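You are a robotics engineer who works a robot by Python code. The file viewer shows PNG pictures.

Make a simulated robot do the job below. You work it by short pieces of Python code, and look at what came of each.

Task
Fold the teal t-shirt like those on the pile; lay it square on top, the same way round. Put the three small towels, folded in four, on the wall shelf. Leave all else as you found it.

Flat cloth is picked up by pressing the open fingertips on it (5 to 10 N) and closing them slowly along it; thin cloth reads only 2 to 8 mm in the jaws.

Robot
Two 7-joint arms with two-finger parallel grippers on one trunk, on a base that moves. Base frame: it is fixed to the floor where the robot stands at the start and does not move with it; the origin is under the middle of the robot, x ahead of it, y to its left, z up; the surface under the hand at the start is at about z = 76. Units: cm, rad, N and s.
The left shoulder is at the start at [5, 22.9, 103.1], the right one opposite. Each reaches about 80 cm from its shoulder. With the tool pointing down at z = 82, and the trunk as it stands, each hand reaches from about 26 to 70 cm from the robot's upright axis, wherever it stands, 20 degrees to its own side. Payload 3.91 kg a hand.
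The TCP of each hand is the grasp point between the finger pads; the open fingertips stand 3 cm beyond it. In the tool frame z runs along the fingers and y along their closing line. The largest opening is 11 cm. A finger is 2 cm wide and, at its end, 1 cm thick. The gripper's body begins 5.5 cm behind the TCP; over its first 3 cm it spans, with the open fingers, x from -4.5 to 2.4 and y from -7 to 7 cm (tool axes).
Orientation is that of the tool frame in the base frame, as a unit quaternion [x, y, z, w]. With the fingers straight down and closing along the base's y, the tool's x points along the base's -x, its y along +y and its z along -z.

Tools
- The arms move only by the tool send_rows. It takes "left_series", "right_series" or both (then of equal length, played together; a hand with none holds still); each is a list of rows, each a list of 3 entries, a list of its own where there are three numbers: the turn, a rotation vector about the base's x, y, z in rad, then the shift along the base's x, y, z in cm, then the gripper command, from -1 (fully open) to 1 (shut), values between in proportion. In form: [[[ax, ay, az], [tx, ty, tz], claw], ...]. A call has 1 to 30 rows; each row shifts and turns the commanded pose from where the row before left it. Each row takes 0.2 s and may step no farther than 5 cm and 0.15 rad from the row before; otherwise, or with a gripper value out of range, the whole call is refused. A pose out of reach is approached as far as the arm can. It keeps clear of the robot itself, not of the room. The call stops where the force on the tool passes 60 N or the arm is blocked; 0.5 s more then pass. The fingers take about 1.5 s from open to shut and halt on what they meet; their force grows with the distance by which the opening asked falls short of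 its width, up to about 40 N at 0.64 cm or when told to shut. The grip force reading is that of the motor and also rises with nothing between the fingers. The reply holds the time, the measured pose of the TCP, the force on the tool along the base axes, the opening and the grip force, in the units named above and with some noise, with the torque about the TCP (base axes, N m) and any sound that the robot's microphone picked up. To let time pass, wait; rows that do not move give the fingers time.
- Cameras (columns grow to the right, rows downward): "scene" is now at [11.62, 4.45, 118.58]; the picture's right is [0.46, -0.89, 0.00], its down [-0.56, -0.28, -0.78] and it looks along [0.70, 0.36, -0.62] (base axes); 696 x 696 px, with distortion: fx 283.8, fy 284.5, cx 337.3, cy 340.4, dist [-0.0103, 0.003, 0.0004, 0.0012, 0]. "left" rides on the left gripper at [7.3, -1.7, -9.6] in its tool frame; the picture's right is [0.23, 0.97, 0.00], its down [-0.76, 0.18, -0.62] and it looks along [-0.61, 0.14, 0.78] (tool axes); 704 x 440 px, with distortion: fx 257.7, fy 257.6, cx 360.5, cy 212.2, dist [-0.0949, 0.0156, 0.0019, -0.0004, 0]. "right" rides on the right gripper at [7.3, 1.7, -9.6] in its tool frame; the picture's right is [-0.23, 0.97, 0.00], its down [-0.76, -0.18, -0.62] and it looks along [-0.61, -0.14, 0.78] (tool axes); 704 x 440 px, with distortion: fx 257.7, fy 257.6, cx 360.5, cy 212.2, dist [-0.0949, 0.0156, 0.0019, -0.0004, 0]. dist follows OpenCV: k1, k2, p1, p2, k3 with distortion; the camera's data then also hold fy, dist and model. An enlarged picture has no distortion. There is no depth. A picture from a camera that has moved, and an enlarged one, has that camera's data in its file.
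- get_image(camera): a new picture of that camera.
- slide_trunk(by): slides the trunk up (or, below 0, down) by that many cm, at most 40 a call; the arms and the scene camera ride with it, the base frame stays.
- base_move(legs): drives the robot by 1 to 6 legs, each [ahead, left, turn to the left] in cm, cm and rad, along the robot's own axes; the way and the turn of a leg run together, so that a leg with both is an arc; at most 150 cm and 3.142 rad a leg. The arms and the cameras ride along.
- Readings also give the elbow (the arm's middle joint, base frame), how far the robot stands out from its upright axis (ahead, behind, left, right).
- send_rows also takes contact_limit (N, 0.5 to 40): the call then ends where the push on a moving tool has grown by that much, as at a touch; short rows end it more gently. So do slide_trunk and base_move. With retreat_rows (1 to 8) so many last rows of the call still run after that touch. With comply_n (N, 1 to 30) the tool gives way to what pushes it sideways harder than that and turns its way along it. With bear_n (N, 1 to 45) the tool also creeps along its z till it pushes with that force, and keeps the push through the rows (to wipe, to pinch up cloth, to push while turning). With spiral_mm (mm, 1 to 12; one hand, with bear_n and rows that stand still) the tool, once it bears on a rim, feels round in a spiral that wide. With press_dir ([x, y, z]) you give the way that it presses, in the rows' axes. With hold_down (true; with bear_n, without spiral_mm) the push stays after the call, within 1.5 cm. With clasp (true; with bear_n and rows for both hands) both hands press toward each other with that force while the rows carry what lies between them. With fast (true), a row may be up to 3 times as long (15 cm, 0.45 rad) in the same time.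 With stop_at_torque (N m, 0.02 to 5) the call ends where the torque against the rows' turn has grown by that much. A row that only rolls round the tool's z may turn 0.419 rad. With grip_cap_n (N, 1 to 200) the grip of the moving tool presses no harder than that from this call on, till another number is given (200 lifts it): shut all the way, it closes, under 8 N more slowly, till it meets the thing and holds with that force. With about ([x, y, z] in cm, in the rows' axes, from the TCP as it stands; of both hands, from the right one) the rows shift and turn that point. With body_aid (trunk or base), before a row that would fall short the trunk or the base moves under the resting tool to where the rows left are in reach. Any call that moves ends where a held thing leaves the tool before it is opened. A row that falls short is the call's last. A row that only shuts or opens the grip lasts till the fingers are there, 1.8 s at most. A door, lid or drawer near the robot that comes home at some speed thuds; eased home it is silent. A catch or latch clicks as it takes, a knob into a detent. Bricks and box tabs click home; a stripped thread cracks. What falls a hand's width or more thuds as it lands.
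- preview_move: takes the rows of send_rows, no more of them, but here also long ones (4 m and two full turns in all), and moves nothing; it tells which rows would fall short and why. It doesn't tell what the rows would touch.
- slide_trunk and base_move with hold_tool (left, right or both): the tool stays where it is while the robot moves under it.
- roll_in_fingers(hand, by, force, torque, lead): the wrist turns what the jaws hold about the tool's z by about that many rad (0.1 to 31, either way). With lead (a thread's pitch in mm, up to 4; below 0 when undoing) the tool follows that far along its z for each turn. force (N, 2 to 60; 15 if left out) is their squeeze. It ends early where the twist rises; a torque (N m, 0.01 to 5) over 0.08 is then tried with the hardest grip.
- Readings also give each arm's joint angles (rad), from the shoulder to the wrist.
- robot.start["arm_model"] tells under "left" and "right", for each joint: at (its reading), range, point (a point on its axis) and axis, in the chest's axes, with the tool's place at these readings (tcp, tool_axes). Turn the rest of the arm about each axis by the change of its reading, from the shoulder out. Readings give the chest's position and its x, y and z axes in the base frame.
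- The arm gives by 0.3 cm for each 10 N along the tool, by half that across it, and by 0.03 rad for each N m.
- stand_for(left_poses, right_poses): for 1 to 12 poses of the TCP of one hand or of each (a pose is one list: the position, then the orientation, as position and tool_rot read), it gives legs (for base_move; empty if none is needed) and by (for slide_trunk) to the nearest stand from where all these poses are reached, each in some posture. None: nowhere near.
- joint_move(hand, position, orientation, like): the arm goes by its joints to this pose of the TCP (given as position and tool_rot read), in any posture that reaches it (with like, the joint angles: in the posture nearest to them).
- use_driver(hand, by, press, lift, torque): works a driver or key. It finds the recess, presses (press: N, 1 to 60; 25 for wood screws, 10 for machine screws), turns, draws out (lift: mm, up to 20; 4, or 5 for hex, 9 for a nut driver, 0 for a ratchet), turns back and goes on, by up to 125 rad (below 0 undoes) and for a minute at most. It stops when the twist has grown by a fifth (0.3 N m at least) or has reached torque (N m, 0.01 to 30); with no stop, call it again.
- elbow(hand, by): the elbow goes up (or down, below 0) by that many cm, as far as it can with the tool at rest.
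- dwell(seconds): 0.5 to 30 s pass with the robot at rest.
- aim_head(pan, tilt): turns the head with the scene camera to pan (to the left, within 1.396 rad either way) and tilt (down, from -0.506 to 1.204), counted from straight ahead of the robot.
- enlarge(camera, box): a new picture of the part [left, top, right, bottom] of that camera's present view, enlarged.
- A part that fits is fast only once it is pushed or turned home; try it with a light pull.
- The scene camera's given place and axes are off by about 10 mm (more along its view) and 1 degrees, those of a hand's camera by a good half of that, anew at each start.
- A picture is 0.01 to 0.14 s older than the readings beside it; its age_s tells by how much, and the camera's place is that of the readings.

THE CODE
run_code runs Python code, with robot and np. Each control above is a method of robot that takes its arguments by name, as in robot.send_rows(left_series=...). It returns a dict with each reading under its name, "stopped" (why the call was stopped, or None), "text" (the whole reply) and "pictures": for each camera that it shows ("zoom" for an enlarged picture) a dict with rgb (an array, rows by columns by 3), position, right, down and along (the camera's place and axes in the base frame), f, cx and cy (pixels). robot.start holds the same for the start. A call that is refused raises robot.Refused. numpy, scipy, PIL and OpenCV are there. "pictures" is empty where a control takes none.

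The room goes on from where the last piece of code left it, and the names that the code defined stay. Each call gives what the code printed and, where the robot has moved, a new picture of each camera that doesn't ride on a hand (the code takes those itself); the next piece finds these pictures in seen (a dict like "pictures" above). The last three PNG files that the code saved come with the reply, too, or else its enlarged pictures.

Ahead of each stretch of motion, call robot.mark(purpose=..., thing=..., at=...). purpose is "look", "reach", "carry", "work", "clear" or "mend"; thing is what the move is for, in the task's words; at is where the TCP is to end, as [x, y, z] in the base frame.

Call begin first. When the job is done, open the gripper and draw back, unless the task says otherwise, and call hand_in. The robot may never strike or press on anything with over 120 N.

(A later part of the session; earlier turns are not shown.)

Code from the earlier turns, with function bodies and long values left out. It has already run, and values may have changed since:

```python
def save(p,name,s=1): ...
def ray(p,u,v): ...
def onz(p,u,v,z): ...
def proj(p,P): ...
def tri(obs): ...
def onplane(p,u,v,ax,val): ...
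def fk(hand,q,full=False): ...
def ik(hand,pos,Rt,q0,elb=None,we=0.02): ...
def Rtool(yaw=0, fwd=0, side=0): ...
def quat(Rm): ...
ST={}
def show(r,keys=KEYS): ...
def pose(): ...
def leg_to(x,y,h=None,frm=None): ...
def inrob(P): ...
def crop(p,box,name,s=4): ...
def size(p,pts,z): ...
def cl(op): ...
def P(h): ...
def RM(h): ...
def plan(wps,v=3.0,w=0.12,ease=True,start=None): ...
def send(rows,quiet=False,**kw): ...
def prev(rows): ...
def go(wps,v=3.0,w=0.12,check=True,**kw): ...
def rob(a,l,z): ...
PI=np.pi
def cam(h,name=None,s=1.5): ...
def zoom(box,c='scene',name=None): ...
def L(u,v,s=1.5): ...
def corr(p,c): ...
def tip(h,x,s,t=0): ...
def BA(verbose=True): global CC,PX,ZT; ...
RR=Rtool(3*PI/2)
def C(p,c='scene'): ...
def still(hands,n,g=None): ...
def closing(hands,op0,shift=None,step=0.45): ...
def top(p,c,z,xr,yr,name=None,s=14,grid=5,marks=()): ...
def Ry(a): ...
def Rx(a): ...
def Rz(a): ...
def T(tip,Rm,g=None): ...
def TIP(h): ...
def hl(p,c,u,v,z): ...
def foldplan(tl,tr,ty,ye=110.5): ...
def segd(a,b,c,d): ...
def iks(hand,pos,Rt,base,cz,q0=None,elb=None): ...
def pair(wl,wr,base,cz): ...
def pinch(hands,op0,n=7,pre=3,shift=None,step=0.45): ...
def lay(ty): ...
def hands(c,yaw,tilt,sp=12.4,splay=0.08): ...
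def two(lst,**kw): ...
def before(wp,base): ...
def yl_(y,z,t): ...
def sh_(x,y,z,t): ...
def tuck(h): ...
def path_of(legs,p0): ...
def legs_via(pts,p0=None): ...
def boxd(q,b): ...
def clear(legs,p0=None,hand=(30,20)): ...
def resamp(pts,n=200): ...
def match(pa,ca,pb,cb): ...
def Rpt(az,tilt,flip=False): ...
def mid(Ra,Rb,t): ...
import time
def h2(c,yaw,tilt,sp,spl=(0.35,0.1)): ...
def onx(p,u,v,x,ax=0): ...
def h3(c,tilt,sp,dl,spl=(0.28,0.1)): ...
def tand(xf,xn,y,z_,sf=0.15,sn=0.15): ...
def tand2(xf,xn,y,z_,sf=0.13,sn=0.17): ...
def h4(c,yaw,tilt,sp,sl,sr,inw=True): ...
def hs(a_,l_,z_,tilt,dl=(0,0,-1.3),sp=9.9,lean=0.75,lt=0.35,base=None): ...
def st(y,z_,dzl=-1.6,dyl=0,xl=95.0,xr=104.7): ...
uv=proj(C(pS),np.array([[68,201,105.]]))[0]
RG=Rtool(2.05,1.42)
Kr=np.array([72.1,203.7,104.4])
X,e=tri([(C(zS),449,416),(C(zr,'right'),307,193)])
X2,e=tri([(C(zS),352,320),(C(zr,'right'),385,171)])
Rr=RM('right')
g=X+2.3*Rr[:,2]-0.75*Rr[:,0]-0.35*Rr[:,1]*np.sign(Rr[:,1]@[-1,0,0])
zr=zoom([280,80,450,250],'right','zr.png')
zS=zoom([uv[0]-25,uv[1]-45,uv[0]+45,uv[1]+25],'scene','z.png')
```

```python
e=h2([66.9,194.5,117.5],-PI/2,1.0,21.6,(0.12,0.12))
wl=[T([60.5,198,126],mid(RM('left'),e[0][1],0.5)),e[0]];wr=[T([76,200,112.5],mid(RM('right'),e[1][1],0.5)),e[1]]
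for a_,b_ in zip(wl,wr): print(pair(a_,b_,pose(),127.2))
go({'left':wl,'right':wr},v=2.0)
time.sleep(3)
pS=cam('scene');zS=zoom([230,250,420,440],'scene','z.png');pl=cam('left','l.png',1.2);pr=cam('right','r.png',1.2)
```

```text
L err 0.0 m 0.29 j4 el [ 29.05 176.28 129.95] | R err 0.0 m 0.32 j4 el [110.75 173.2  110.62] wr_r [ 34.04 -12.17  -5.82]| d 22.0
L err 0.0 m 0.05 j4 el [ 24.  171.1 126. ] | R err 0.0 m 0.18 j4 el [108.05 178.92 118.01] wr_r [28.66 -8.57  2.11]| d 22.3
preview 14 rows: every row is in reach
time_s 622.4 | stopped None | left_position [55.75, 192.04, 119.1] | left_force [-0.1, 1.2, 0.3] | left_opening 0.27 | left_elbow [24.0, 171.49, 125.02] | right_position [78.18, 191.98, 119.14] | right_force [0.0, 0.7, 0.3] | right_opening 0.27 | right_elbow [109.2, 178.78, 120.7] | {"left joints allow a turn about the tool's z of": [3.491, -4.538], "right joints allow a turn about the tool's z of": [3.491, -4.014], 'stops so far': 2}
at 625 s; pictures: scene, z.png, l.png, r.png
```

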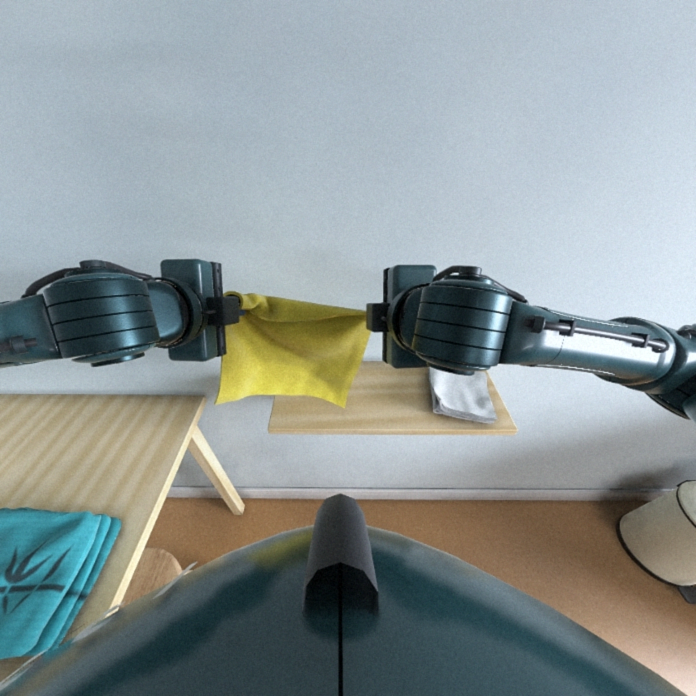

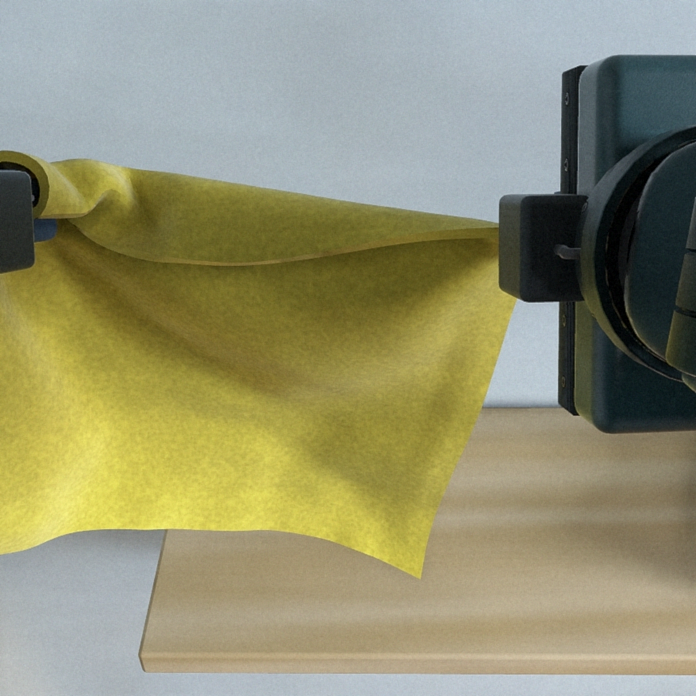

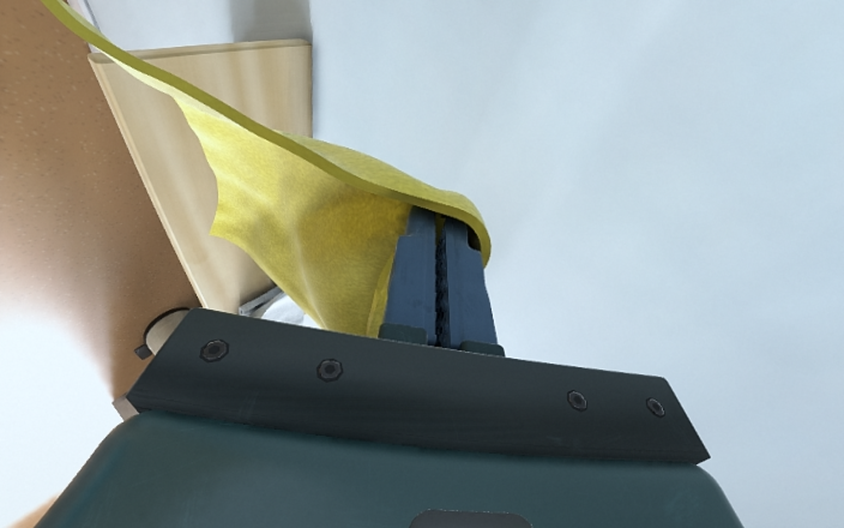

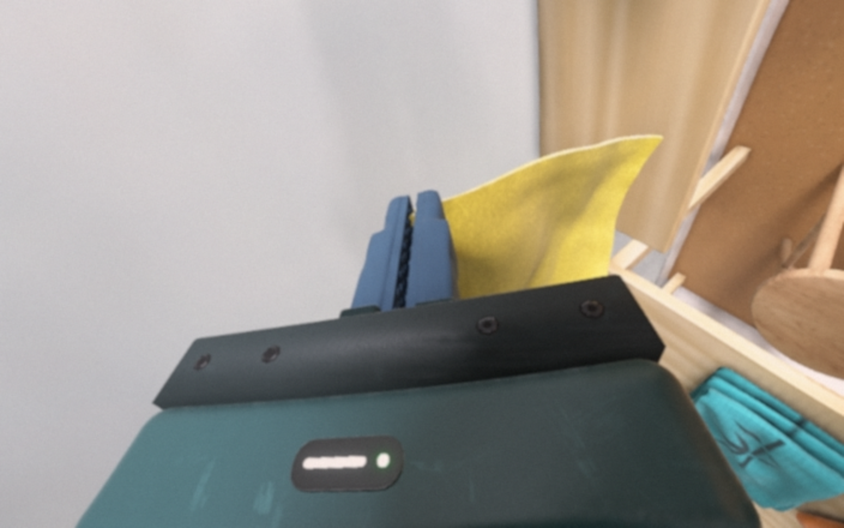

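```python
robot.mark(purpose='mend',thing='yellow small towel, corner draped over a finger',at=[54,195,119])
eL=h2([66.7,195.5,117.0],-PI/2,0.55,22.0,(0.85,0.12))[0];eR=h2([66.7,195.5,117.0],-PI/2,0.95,22.0,(0.85,0.12))[1]
print(pair(eL,eR,pose(),127.2))
go({'left':[eL],'right':[eR]},v=1.5,w=0.1)
time.sleep(2.5)
pS=cam('scene');zS=zoom([200,250,400,440],'scene','z.png');pl=cam('left','l.png',1.2)
```

```text
L err 0.0 m 0.53 j4 el [ 21.32 165.33 120.66] | R err 0.0 m 0.23 j4 el [109.   179.24 120.78] wr_r [30.28 -8.57  2.51]| d 24.7
preview 10 rows: every row is in reach
time_s 626.9 | stopped None | left_position [53.44, 194.49, 118.72] | left_force [-0.3, 0.9, -0.1] | left_opening 0.27 | left_elbow [20.2, 165.08, 124.29] | right_position [78.0, 193.12, 118.65] | right_force [0.1, 0.5, 0.2] | right_opening 0.27 | right_elbow [108.91, 179.0, 120.69] | {"left joints allow a turn about the tool's z of": [1.745, -4.363], "right joints allow a turn about the tool's z of": [3.665, -4.014], 'stops so far': 2}
at 628 s; pictures: scene, z.png, l.png
```

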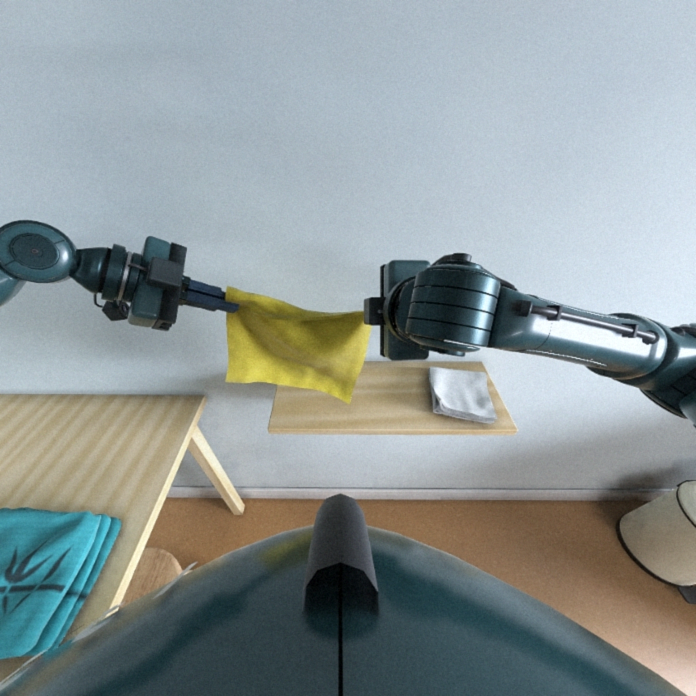

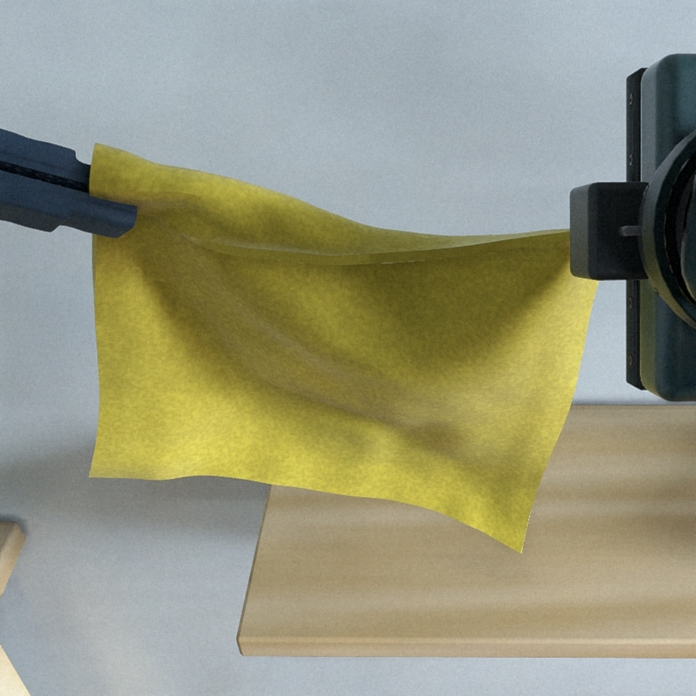

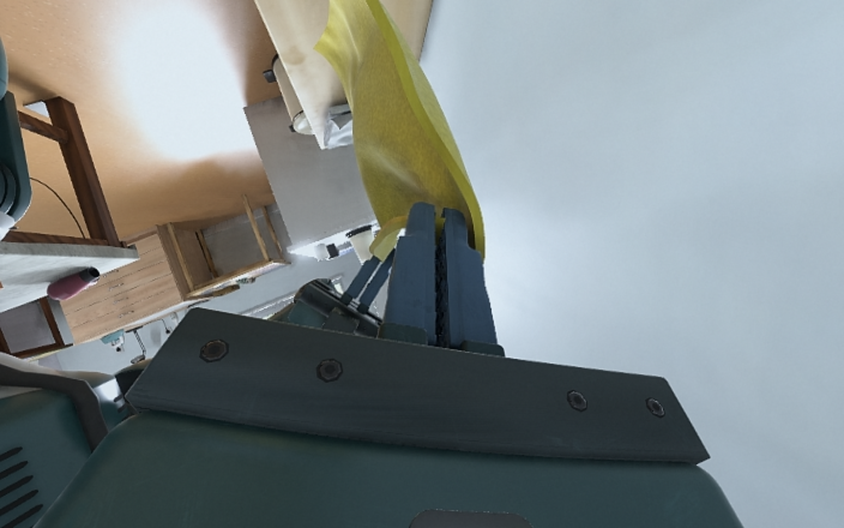

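```python
RLs=Rz(-PI/2)@Ry(0.1)@Rx(1.1)@Rtool(PI+0.0);print(np.round(RLs,2).T)
RLs=Rz(0.25)@Rx(-0.15)@RLs if False else Rz(0.25)@RLs;print(np.round(RLs,2).T)
eL=T([56.0,195.3,116.8],RLs);eR=T([78.1,195.3,116.8],RM('right'))
print(pair(eL,eR,pose(),127.2))
go({'left':[eL],'right':[eR]},v=1.5,w=0.12)
time.sleep(3)
pS=cam('scene');zS=zoom([200,250,400,440],'scene','z.png');pl=cam('left','l.png',1.2);pr=cam('right','r.png',1.2)
```

```text
[[ 0.   -1.   -0.1 ]
 [-0.45  0.09 -0.89]
 [ 0.89  0.05 -0.45]]
[[ 0.25 -0.96 -0.1 ]
 [-0.46 -0.03 -0.89]
 [ 0.85  0.26 -0.45]]
L err 0.0 m 0.53 j5 el [ 20.31 164.66 125.52] | R err 0.0 m 0.22 j4 el [109.35 179.03 120.69] wr_r [30.09 -8.89  2.34]| d 25.1
preview 19 rows: every row is in reach
time_s 632.7 | stopped None | left_position [53.42, 194.43, 118.12] | left_force [0.8, 0.7, 0.0] | left_opening 0.27 | left_elbow [19.99, 164.79, 125.2] | right_position [78.36, 192.96, 118.56] | right_force [-1.1, 0.6, 0.0] | right_opening 0.27 | right_elbow [109.29, 178.7, 120.72] | {"left joints allow a turn about the tool's z of": [3.665, -2.793], "right joints allow a turn about the tool's z of": [3.665, -3.84], 'stops so far': 2}
at 634 s; pictures: scene, z.png, l.png, r.png
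```

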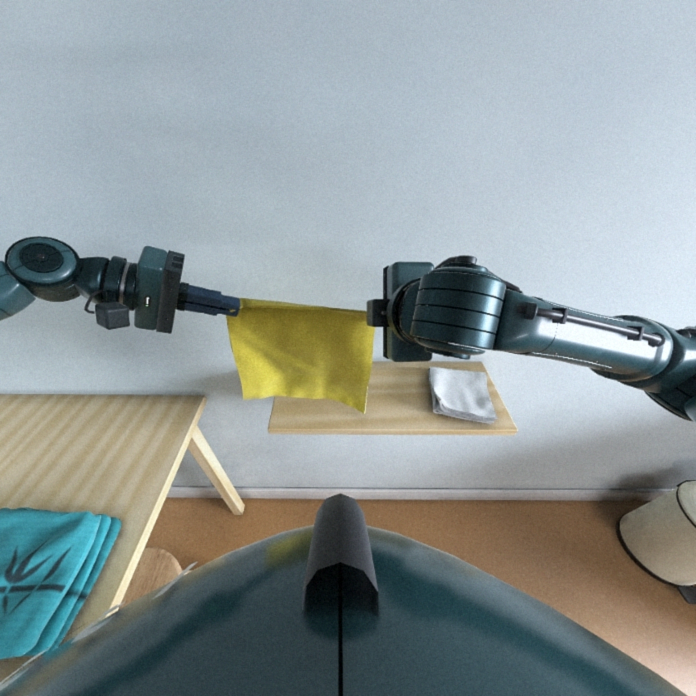

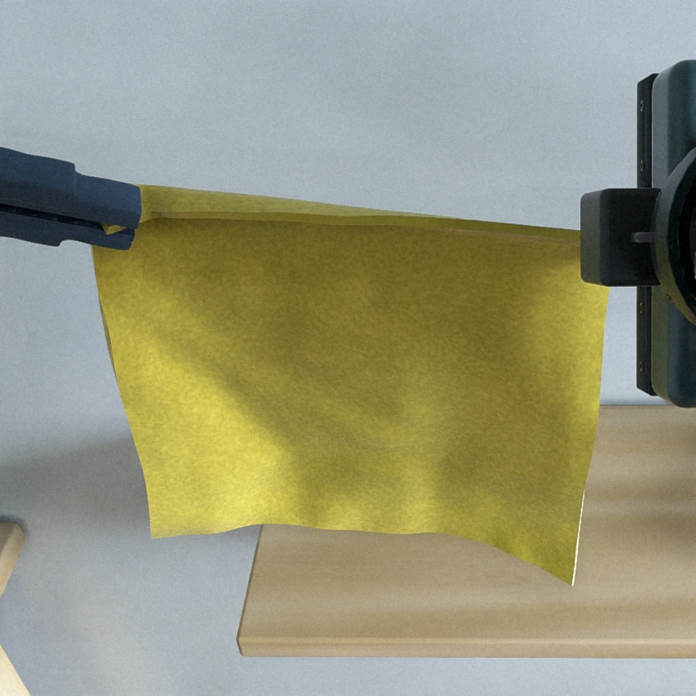

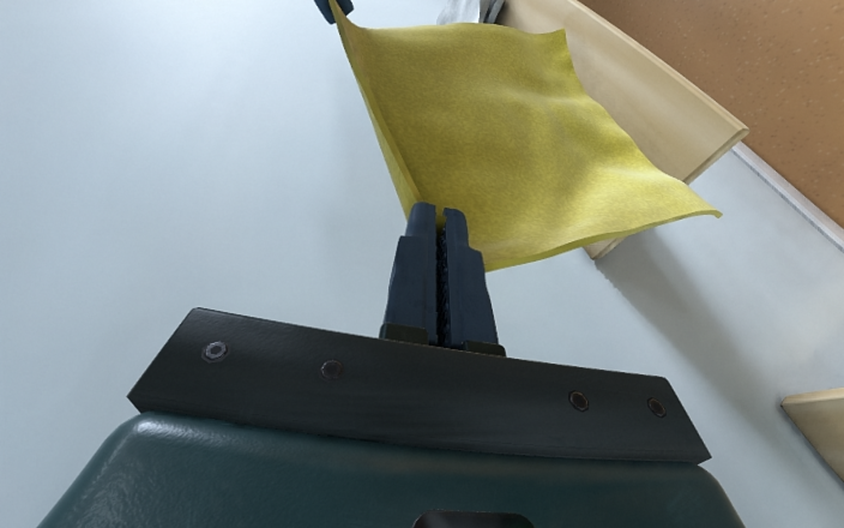

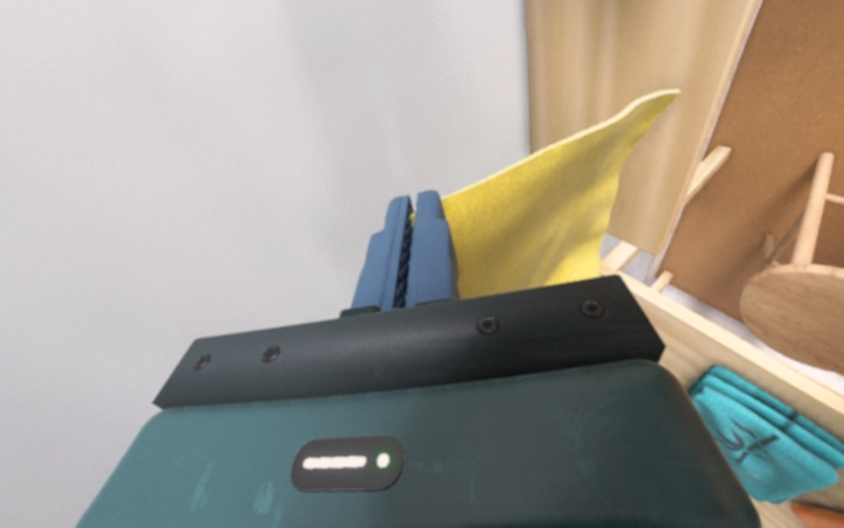

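```python
s_,l_,r_=C(zS),C(pl,'left'),C(pr,'right');k=1/1.2
for n,o in dict(bl=[(s_,150,538),(l_,721*k,216*k)],br=[(s_,572,584),(r_,680*k,92*k),(l_,565*k,30*k)],mid=[(s_,455,536),(r_,620*k,180*k)],cl_=[(s_,106,229),(l_,440*k,222*k)]).items():
    X,e=tri(o);print(n,np.round(X,1),np.round(e,2))
match(s_,[(230,528),(330,530),(440,534),(510,551)],l_,[(721*k,216*k),(690*k,186*k),(645*k,158*k),(615*k,120*k),(582*k,90*k),(565*k,30*k)])
print('shelf',[np.round(onz(s_,u,v,90.05),1).tolist() for u,v in[(238,637),(262,524)]],np.round(onz(l_,748*k,128*k,90.05),1))
print(TIP('left'),TIP('right'))
```

```text
bl [ 52.  194.   95.6] [0.08 0.08]
br [ 76.2 192.5  93.7] [0.27 0.84 0.93]
mid [ 69.4 194.5  96.8] [0.8 0.8]
cl_ [ 55.  193.8 117.5] [0.14 0.14]
(230, 528) [555. 142.] [ 56.8 194.1  96.7] 0.01
(330, 530) [515. 103.] [ 62.5 194.   96.7] 0.0
(440, 534) [485.  75.] [ 68.7 194.5  95.4] 0.2
(510, 551) [482.  64.] [ 72.7 195.2  92.3] 0.61
shelf [[56.8, 191.2, 90.0], [56.8, 199.5, 90.0]] [ 56.7 189.9  90. ]
[ 55.98 195.22 116.78] [ 78.01 195.38 116.82]
at 634 s; pictures: none, as the robot has not moved
```

```python
robot.mark(purpose='work',thing='yellow small towel, first fold',at=[78.3,204,104])
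Rl,Rr=RM('left'),RM('right')
def sy(y,z_,dzl=-1.8,dyl=0,xl=56.2,xr=78.0): return T([xl,y+dyl,z_+dzl],Rl),T([xr,y,z_],Rr)
seq=[sy(194.4,113.7),sy(196.4,112.4),sy(199.2,110.0),sy(206.0,102.6,dyl=-0.6)]
go({'left':[s[0] for s in seq],'right':[s[1] for s in seq]},v=[1.0,1.0,1.4,1.8])
time.sleep(1)
pS=cam('scene');zS=zoom([220,300,400,460],'scene','z.png');pl=cam('left','l.png',1.2);pr=cam('right','r.png',1.2)
```

```text
preview 17 rows: every row is in reach
time_s 637.4 | stopped None | left_position [53.59, 204.63, 102.13] | left_force [1.0, 0.9, 0.2] | left_opening 0.27 | left_elbow [26.61, 172.31, 117.4] | right_position [78.32, 203.48, 104.25] | right_force [-1.1, 0.8, 0.0] | right_opening 0.27 | right_elbow [108.5, 177.19, 115.1] | {"left joints allow a turn about the tool's z of": [3.142, -3.142], "right joints allow a turn about the tool's z of": [3.316, -3.84], 'stops so far': 2}
at 638 s; pictures: scene, z.png, l.png, r.png
```

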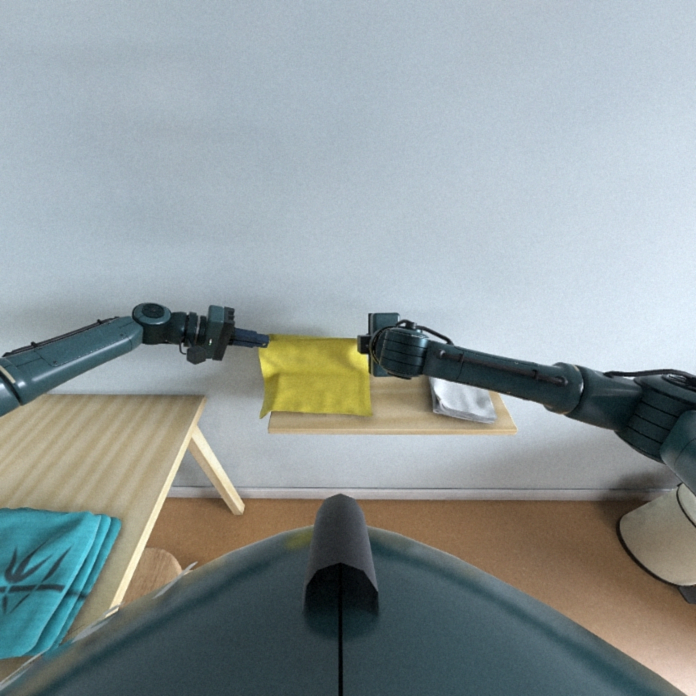

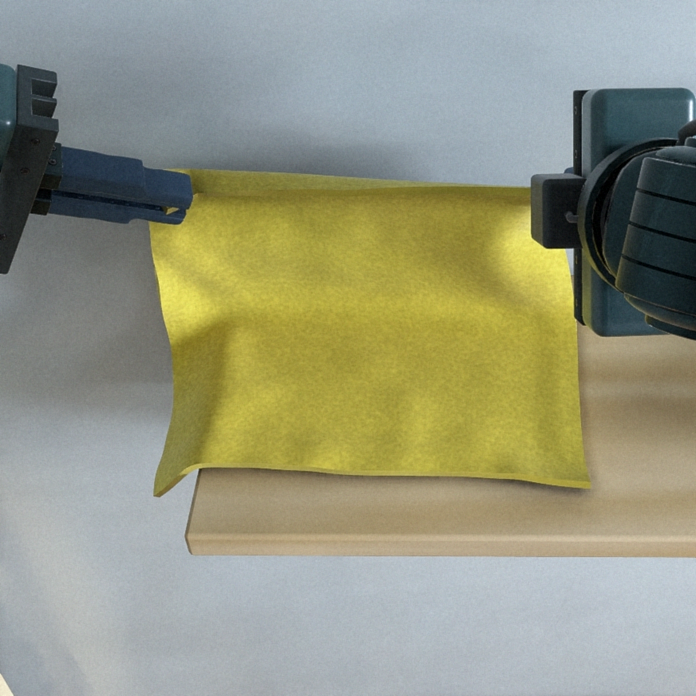

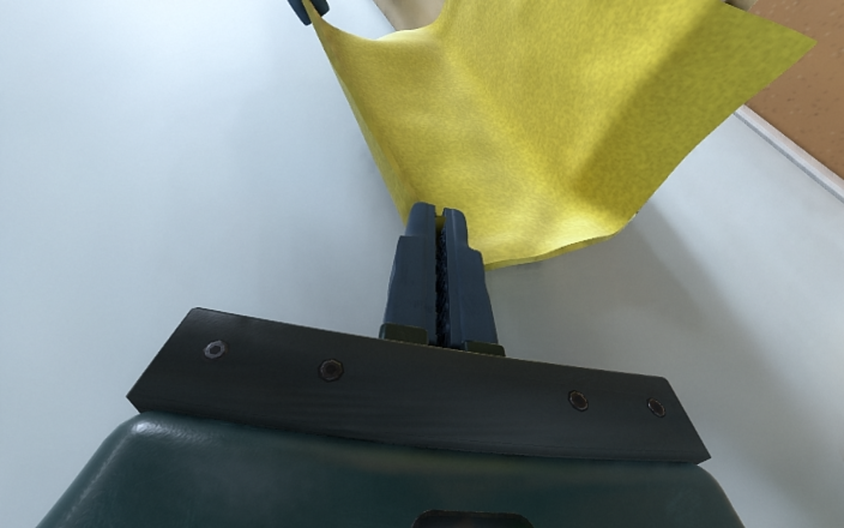

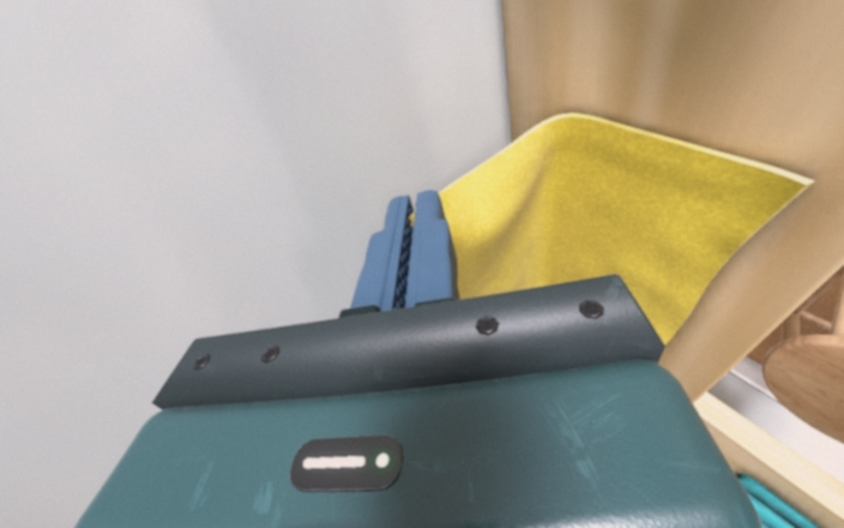

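```python
s_,l_,r_=C(zS),C(pl,'left'),C(pr,'right')
for n,o in dict(bl=[(s_,154,492),(l_,816*k,41*k)],br=[(s_,590,484),(r_,814*k,181*k)],cl_=[(s_,166,207),(l_,440*k,222*k)]).items():
    X,e=tri(o);print(n,np.round(X,1),np.round(e,2))
print([np.round(onz(s_,u,v,90.5),1).tolist() for u,v in[(198,464),(330,470),(480,475),(590,484),(579,350)]],np.round(onz(r_,814*k,181*k,90.5),1),np.round(onz(r_,600*k,118*k,90.6),1))
print('shelf',[np.round(onz(s_,u,v,90.05),1).tolist() for u,v in[(186,535),(198,470)]])
print(TIP('left'),TIP('right'))
```

```text
bl [ 54.1 194.6  88.7] [0.02 0.02]
br [ 78.2 194.1  91. ] [0.38 0.38]
cl_ [ 55.1 204.  101.6] [0.24 0.24]
[[56.7, 195.3, 90.5], [64.1, 194.9, 90.5], [72.4, 194.7, 90.5], [78.5, 194.2, 90.5], [78.6, 203.8, 90.5]] [ 77.5 194.4  90.5] [ 78.  204.1  90.6]
shelf [[56.8, 191.1, 90.0], [56.7, 195.2, 90.0]]
[ 56.15 205.42 100.78] [ 77.97 205.9  102.51]
at 638 s; pictures: none, as the robot has not moved
```

```python
RrE=Rz(-PI/2)@Ry(0.85)@Rx(-0.12)@RR
wl=[T([56.0,203.6,98.6],Rl),T([55.8,200.3,95.0],Rl),T([55.6,197.3,92.1],Rl)]
wr=[T([77.8,203.6,99.8],Rr),T([77.6,200.2,95.8],Rr),T([77.5,197.0,92.3],RrE)]
go({'left':wl,'right':wr},v=[1.4,1.6,1.3])
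time.sleep(1)
pS=cam('scene');zS=zoom([230,330,400,460],'scene','z.png');pl=cam('left','l.png',1.2);pr=cam('right','r.png',1.2)
```

```text
preview 11 rows: every row is in reach
time_s 640.2 | stopped None | left_position [53.04, 196.5, 93.53] | left_force [1.2, 0.9, 0.1] | left_opening 0.27 | left_elbow [24.19, 167.08, 114.2] | right_position [77.87, 194.86, 94.3] | right_force [-1.3, 0.8, 0.1] | right_opening 0.27 | right_elbow [109.19, 173.69, 110.08] | {"left joints allow a turn about the tool's z of": [3.142, -3.316], "right joints allow a turn about the tool's z of": [3.316, -3.84], 'stops so far': 2}
at 640 s; pictures: scene, z.png, l.png, r.png
```

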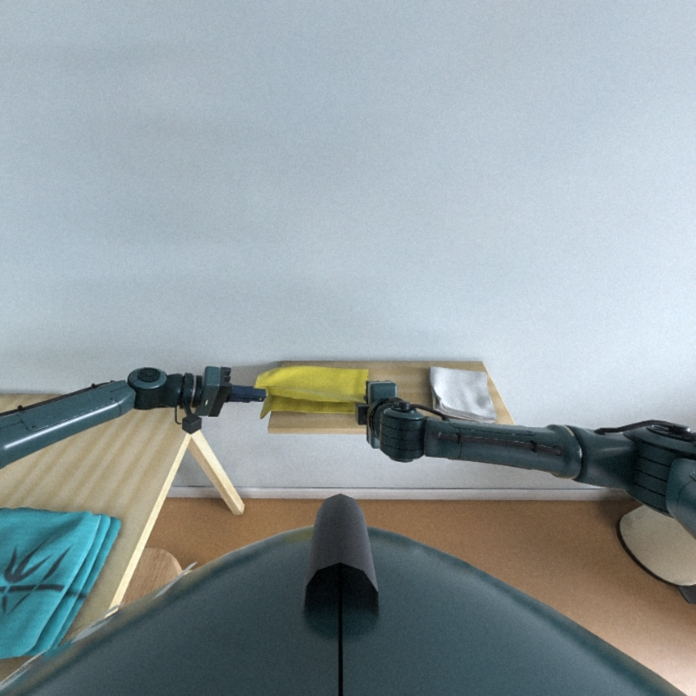

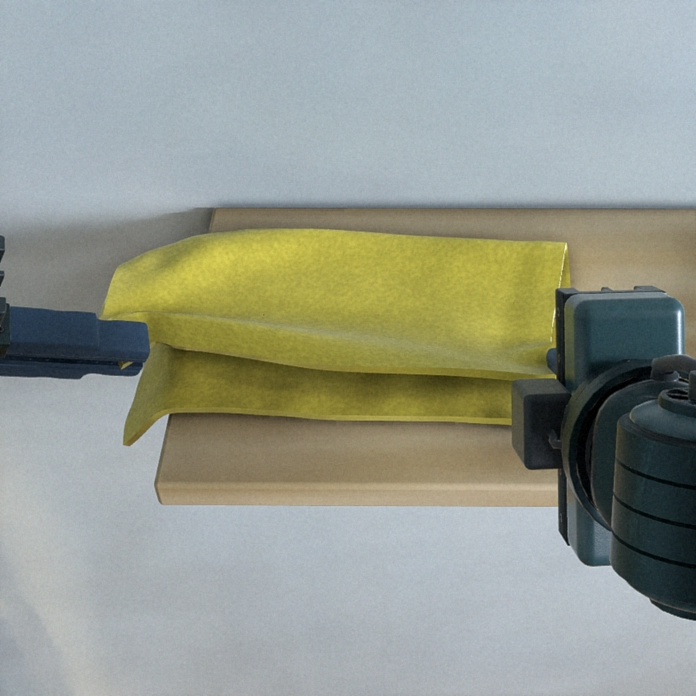

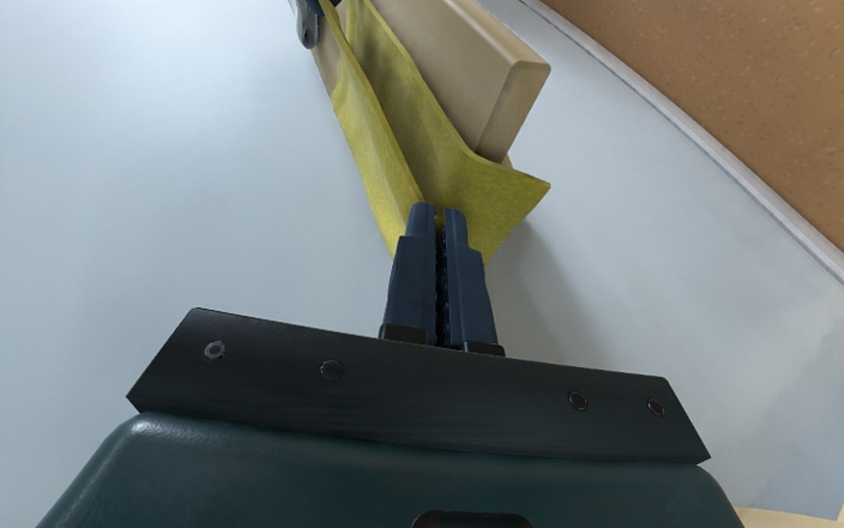

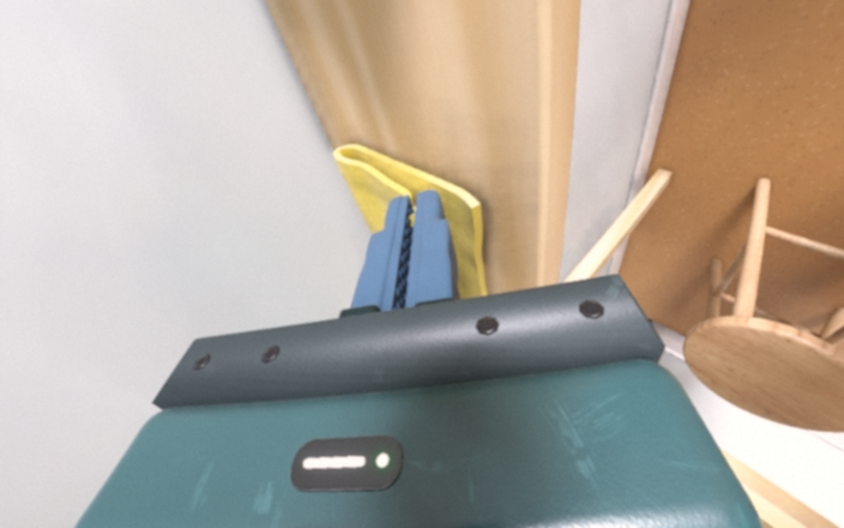

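```python
s_,l_,r_=C(zS),C(pl,'left'),C(pr,'right')
print('fold',[np.round(onz(s_,u,v,91.5),1).tolist() for u,v in[(567,243),(430,237),(300,230),(220,233)]],tri([(s_,567,243),(r_,334*k,153*k)]))
print('lower edge',[np.round(onz(s_,u,v,90.5),1).tolist() for u,v in[(172,407),(330,415),(505,419)]],np.round(onz(r_,480*k,206*k,90.5),1))
print('top edge',[np.round(onz(s_,u,v,92.6),1).tolist() for u,v in[(160,340),(260,357),(400,370),(520,378)]])
```

```text
fold [[78.4, 206.4, 91.5], [70.3, 206.8, 91.5], [62.5, 207.2, 91.5], [57.8, 206.9, 91.5]] (array([ 78.38, 205.91,  92.  ]), [0.030997765123708134, 0.030997765123672177])
lower edge [[56.9, 195.3, 90.5], [65.2, 194.9, 90.5], [74.4, 194.8, 90.5]] [ 77.3 194.9  90.5]
top edge [[56.1, 198.1, 92.6], [61.5, 197.0, 92.6], [68.9, 196.3, 92.6], [75.1, 195.8, 92.6]]
at 640 s; pictures: none, as the robot has not moved
```

```python
robot.mark(purpose='clear',thing='yellow small towel',at=[86,186,103])
tl,tr=TIP('left'),TIP('right');Rl,Rr=RM('left'),RM('right')
send({'left':[[[0,0,0],[0,0,0.0],cl(1.7)]]*3,'right':[[[0,0,0],[0,-0.03,0.1],cl(1.7)]]*3},quiet=True)
RE=Rz(0.1)@Rx(0.0)@Rz(-PI/2)@Rx(1.4)@Rtool(PI);print(np.round(RE,2).T)
wl=[T(tl+[-3.0,-0.3,0.2],Rl,cl(1.9)),T([49.5,200,90.6],RE,cl(4.0))]
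wr=[T(tr+[0.1,-2.6,1.5],Rr,cl(1.9)),T([84,189,100],Rr,cl(3.0))]
print(pair(wl[-1],wr[-1],pose(),127.2))
go({'left':wl,'right':wr},v=[0.9,2.0])
time.sleep(1)
pS=cam('scene');zS=zoom([230,330,400,460],'scene','z.png');pl=cam('left','l.png',1.5);pr=cam('right','r.png',1.2)
```

```text
[[ 0.1  -1.   -0.  ]
 [-0.17 -0.02 -0.99]
 [ 0.98  0.1  -0.17]]
L err 0.0 m 0.16 j5 el [ 32.59 172.51 109.88] | R err 0.0 m 0.09 j4 el [116.57 170.03 113.95] wr_r [ 25.12 -14.85 -12.79]| d 41.4
preview 10 rows: every row is in reach
time_s 643.7 | stopped None | left_position [46.6, 199.75, 91.06] | left_force [-0.4, 1.0, 0.1] | left_opening 3.84 | left_elbow [32.8, 171.99, 108.81] | right_position [84.34, 186.74, 101.98] | right_force [0.0, 0.5, 0.0] | right_opening 2.95 | right_elbow [116.6, 169.69, 114.39] | {"left joints allow a turn about the tool's z of": [2.618, -3.491], "right joints allow a turn about the tool's z of": [4.189, -3.84], 'stops so far': 2}
at 644 s; pictures: scene, z.png, l.png, r.png
```

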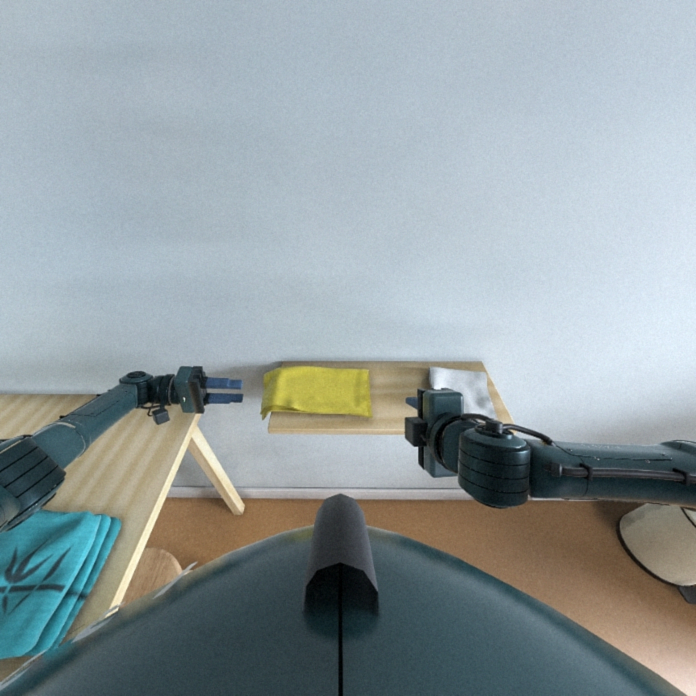

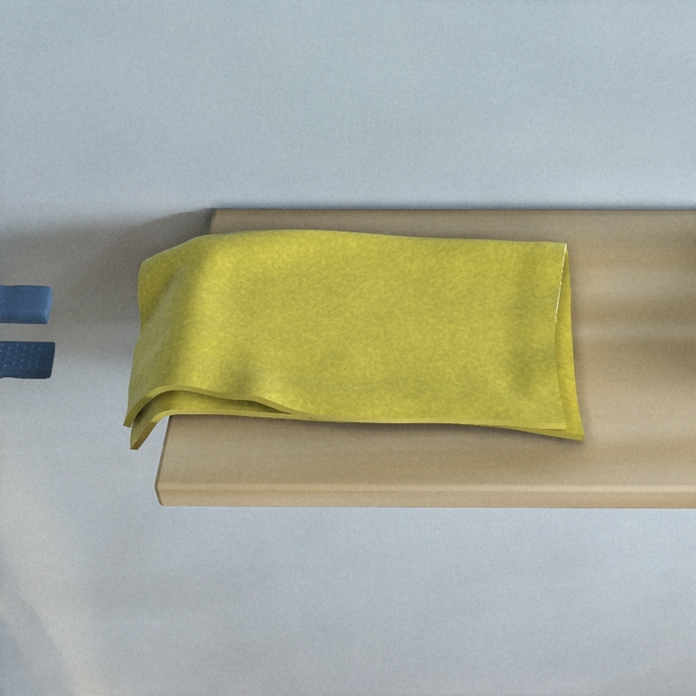

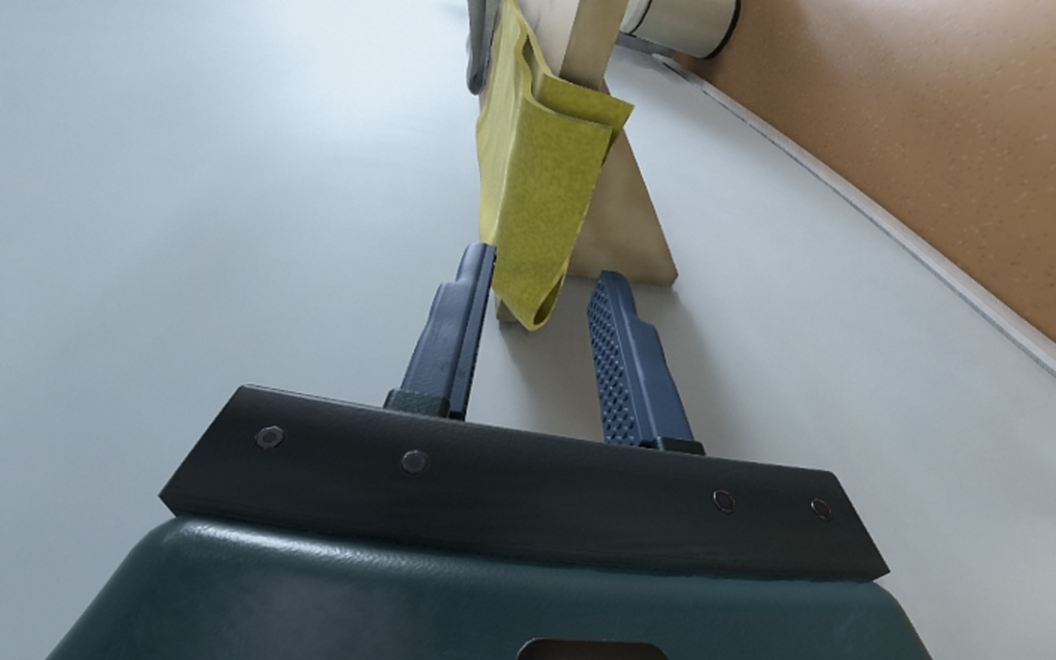

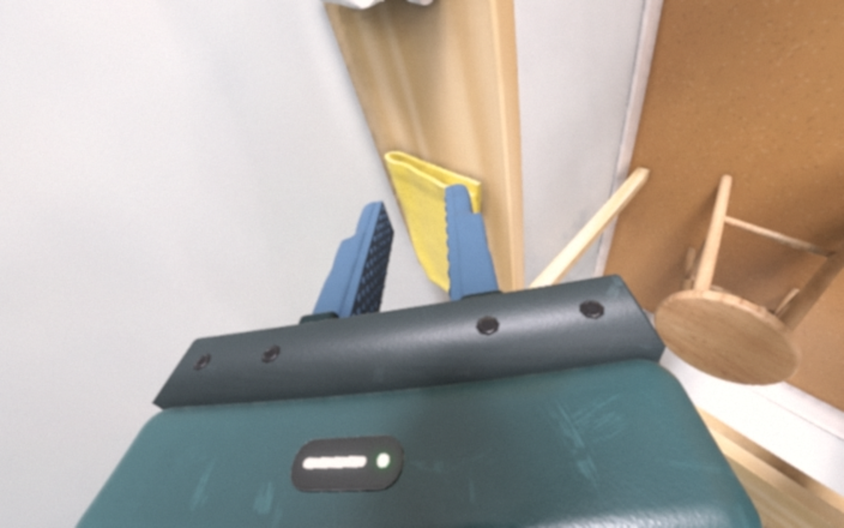

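```python
s_,l_=C(zS),C(pl,'left')
for n,o in dict(low=[(s_,133,447),(l_,*L(634,105))],top=[(s_,125,425),(l_,*L(611,127))],tube=[(s_,141,264),(l_,*L(535,329))]).items():
    X,e=tri(o);print(n,np.round(X,1),np.round(e,2))
match(l_,[L(597,180),L(582,225),L(568,265),L(555,300)],s_,[(125,425),(130,385),(134,350),(139,310),(139,275),(141,264)])
print('right end',[np.round(onz(s_,u,v,z_),1).tolist() for u,v,z_ in[(584,436,90.5),(565,425,90.9),(566,243,91.6)]])
print(TIP('left'),ST['left_elbow'])
```

```text
low [ 54.4 194.7  87.6] [0.16 0.16]
top [ 54.  195.6  88.4] [0.14 0.14]
tube [ 52.9 206.4  89. ] [0.33 0.33]
(397.8333333333333, 119.83333333333333) [128. 398.] [ 53.7 197.6  88.2] 0.01
(387.8333333333333, 149.83333333333334) [132. 368.] [ 53.5 199.7  88.2] 0.0
(378.5, 176.5) [136. 337.] [ 53.2 201.8  88.2] 0.01
(369.8333333333333, 199.83333333333334) [139. 308.] [ 53.  203.9  88.3] 0.01
right end [[78.4, 193.9, 90.5], [77.5, 194.2, 90.9], [78.4, 206.4, 91.6]]
[ 49.54 200.04  90.55] [32.8, 171.99, 108.81]
at 644 s; pictures: none, as the robot has not moved
```

```python
def Rs(lean,f=0.0): return Rx(f)@Ry(-lean)@Rtool(PI/2)
print(np.round(Rs(1.4),2).T,np.round(Rs(-0.35,0.08),2).T)
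RE=Rs(1.45)
fold=[T([55,200.6,90.4],RE),T([50.2,200.6,95.5],Rs(1.05,0.05)),T([54,200.6,99.3],Rs(0.7,0.12)),T([59.5,200.6,100.8],Rs(0.35,0.2)),T([64.5,200.5,97.3],Rs(-0.05,0.15)),T([68.8,200.4,93.2],Rs(-0.38,0.06))]
away=T([96,184,101],RM('right'))
for w_ in fold: print(pair(w_,away,pose(),127.2))
pre=[T([52,200.5,89.0],RE,cl(5.2)),T([55.1,200.6,88.9],RE,cl(5.2))]
print(prev(plan({'left':pre+fold,'right':[away]*8},v=3)))
```

```text
[[-0.   -1.   -0.  ]
 [-0.17  0.   -0.99]
 [ 0.99  0.   -0.17]] [[-0.   -1.   -0.08]
 [-0.94 -0.03  0.34]
 [-0.34  0.08 -0.94]]
L err 0.0 m 0.21 j4 el [ 39.48 176.1  109.31] | R err 4.3 m 0.02 j4 el [120.53 148.54 110.48] wr_r [ 22.87 -28.24 -13.87]| d 49.0
L err 0.0 m 0.61 j5 el [ 27.92 171.04 113.67] | R err 4.3 m 0.02 j4 el [120.53 148.54 110.48] wr_r [ 22.87 -28.24 -13.87]| d 52.3
L err 0.0 m 0.84 j6 el [ 26.75 171.51 116.47] | R err 4.3 m 0.02 j4 el [120.53 148.54 110.48] wr_r [ 22.87 -28.24 -13.87]| d 47.8
L err 0.0 m 0.63 j6 el [ 31.18 175.39 115.84] | R err 4.3 m 0.02 j4 el [120.53 148.54 110.48] wr_r [ 22.87 -28.24 -13.87]| d 41.8
L err 0.0 m 0.40 j6 el [ 40.43 180.82 117.63] | R err 4.3 m 0.02 j4 el [120.53 148.54 110.48] wr_r [ 22.87 -28.24 -13.87]| d 35.8
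L err 0.0 m 0.34 j2 el [ 52.88 182.57 120.56] | R err 4.3 m 0.02 j4 el [120.53 148.54 110.48] wr_r [ 22.87 -28.24 -13.87]| d 27.8
preview 23 rows: left hand would fall short: row 3, 4, 5 (row 3: the arm is stretched; short by 0.4 cm and 0.017 rad; another posture of the arm reaches the last pose; with body_aid the robot looks for a place from which the rows are in reach)
right hand would fall short: row 2, 3, 4, 5 (row 2: joint 4 at its end (1 is at the shoulder); short by 2.8 cm and 0.0 rad; the last pose is in reach with the trunk moved by -30.0 cm; with body_aid the robot looks for a place from which the rows are in reach)
False
at 644 s; pictures: scene
```

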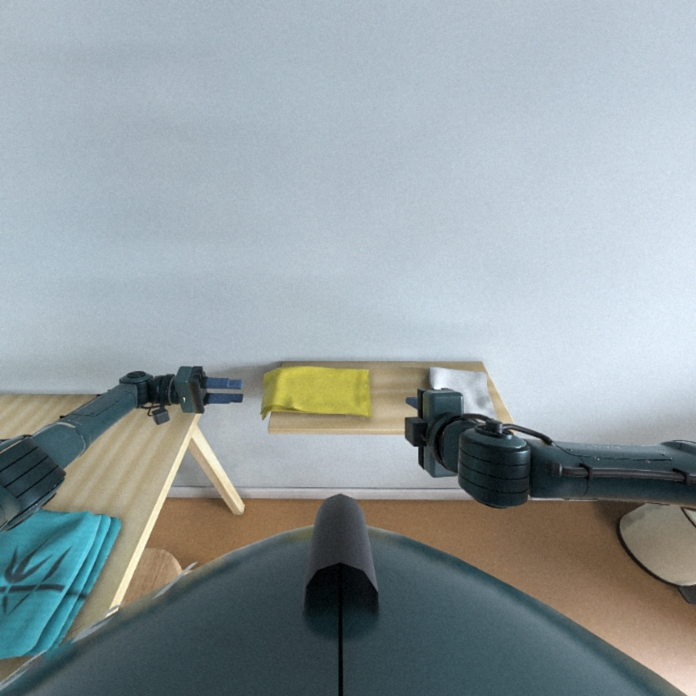

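```python
r=robot.get_image(camera='left');print(TIP('left'),TIP('right'),pose())
RE=Rz(0.14)@Rs(1.38)
fold=[T([55,200.6,90.4],RE),T([50.2,200.6,95.5],Rz(0.1)@Rs(1.05,0.05)),T([54,200.6,99.3],Rz(0.05)@Rs(0.7,0.12)),T([59.5,200.6,100.8],Rs(0.35,0.2)),T([64.5,200.5,97.3],Rs(-0.05,0.15)),T([68.8,200.4,93.2],Rs(-0.38,0.06))]
pre=[T([52,200.2,89.3],RE,cl(5.2)),T([55.2,200.6,89.0],RE,cl(5.2))]
here=T(TIP('right'),RM('right'))
for w_ in pre+fold: print(pair(w_,here,pose(),127.2))
print(prev(plan({'left':pre+fold},v=3)))
```

```text
[ 49.54 200.04  90.55] [ 83.97 188.98 100.02] [ 71.74 147.47   1.57]
L err 0.0 m 0.34 j5 el [ 32.87 170.93 107.96] | R err 0.0 m 0.09 j4 el [116.62 170.09 114.12] wr_r [ 25.09 -14.9  -12.8 ]| d 39.5
L err 0.0 m 0.35 j5 el [ 33.77 171.09 107.41] | R err 0.0 m 0.09 j4 el [116.62 170.09 114.12] wr_r [ 25.09 -14.9  -12.8 ]| d 36.9
L err 0.0 m 0.35 j5 el [ 32.67 170.6  107.83] | R err 0.0 m 0.09 j4 el [116.62 170.09 114.12] wr_r [ 25.09 -14.9  -12.8 ]| d 36.6
L err 0.0 m 0.60 j5 el [ 26.54 169.33 113.63] | R err 0.0 m 0.09 j4 el [116.62 170.09 114.12] wr_r [ 25.09 -14.9  -12.8 ]| d 39.5
L err 0.0 m 0.87 j6 el [ 26.41 171.03 116.32] | R err 0.0 m 0.09 j4 el [116.62 170.09 114.12] wr_r [ 25.09 -14.9  -12.8 ]| d 35.0
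L err 0.0 m 0.63 j6 el [ 31.18 175.39 115.84] | R err 0.0 m 0.09 j4 el [116.62 170.09 114.12] wr_r [ 25.09 -14.9  -12.8 ]| d 29.1
L err 0.0 m 0.40 j6 el [ 40.43 180.82 117.63] | R err 0.0 m 0.09 j4 el [116.62 170.09 114.12] wr_r [ 25.09 -14.9  -12.8 ]| d 23.4
L err 0.0 m 0.34 j2 el [ 52.88 182.57 120.56] | R err 0.0 m 0.09 j4 el [116.62 170.09 114.12] wr_r [ 25.09 -14.9  -12.8 ]| d 17.0
preview 19 rows: every row is in reach
True
at 644 s; pictures: scene
```

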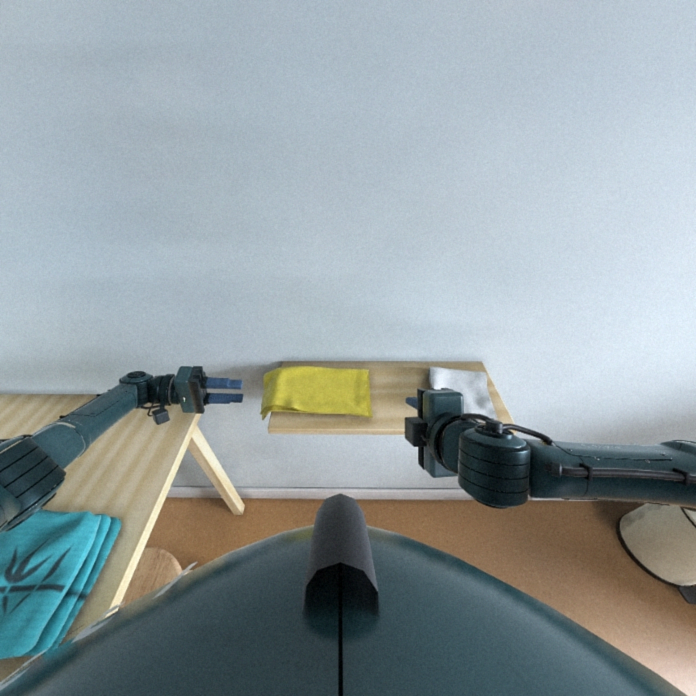

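```python
robot.mark(purpose='reach',thing='overhanging end of the yellow small towel',at=list(map(float,pre[-1][0])))
go({'left':pre},v=1.2,contact_limit=4)
zl=zoom([260,40,480,260],'left','zl.png');zS=zoom([235,355,315,435],'scene','z.png')
```

```text
preview 6 rows: every row is in reach
time_s 646.4 | stopped None | left_position [52.27, 200.17, 89.59] | left_force [-0.4, 0.9, 0.1] | left_opening 5.24 | left_elbow [33.7, 170.7, 106.82] | right_position [84.33, 186.76, 101.94] | right_force [0.3, 0.7, 0.1] | right_opening 2.95 | right_elbow [116.59, 169.7, 114.29] | {"left joints allow a turn about the tool's z of": [2.618, -3.491], 'stops so far': 2}
at 646 s; pictures: scene, zl.png, z.png
```

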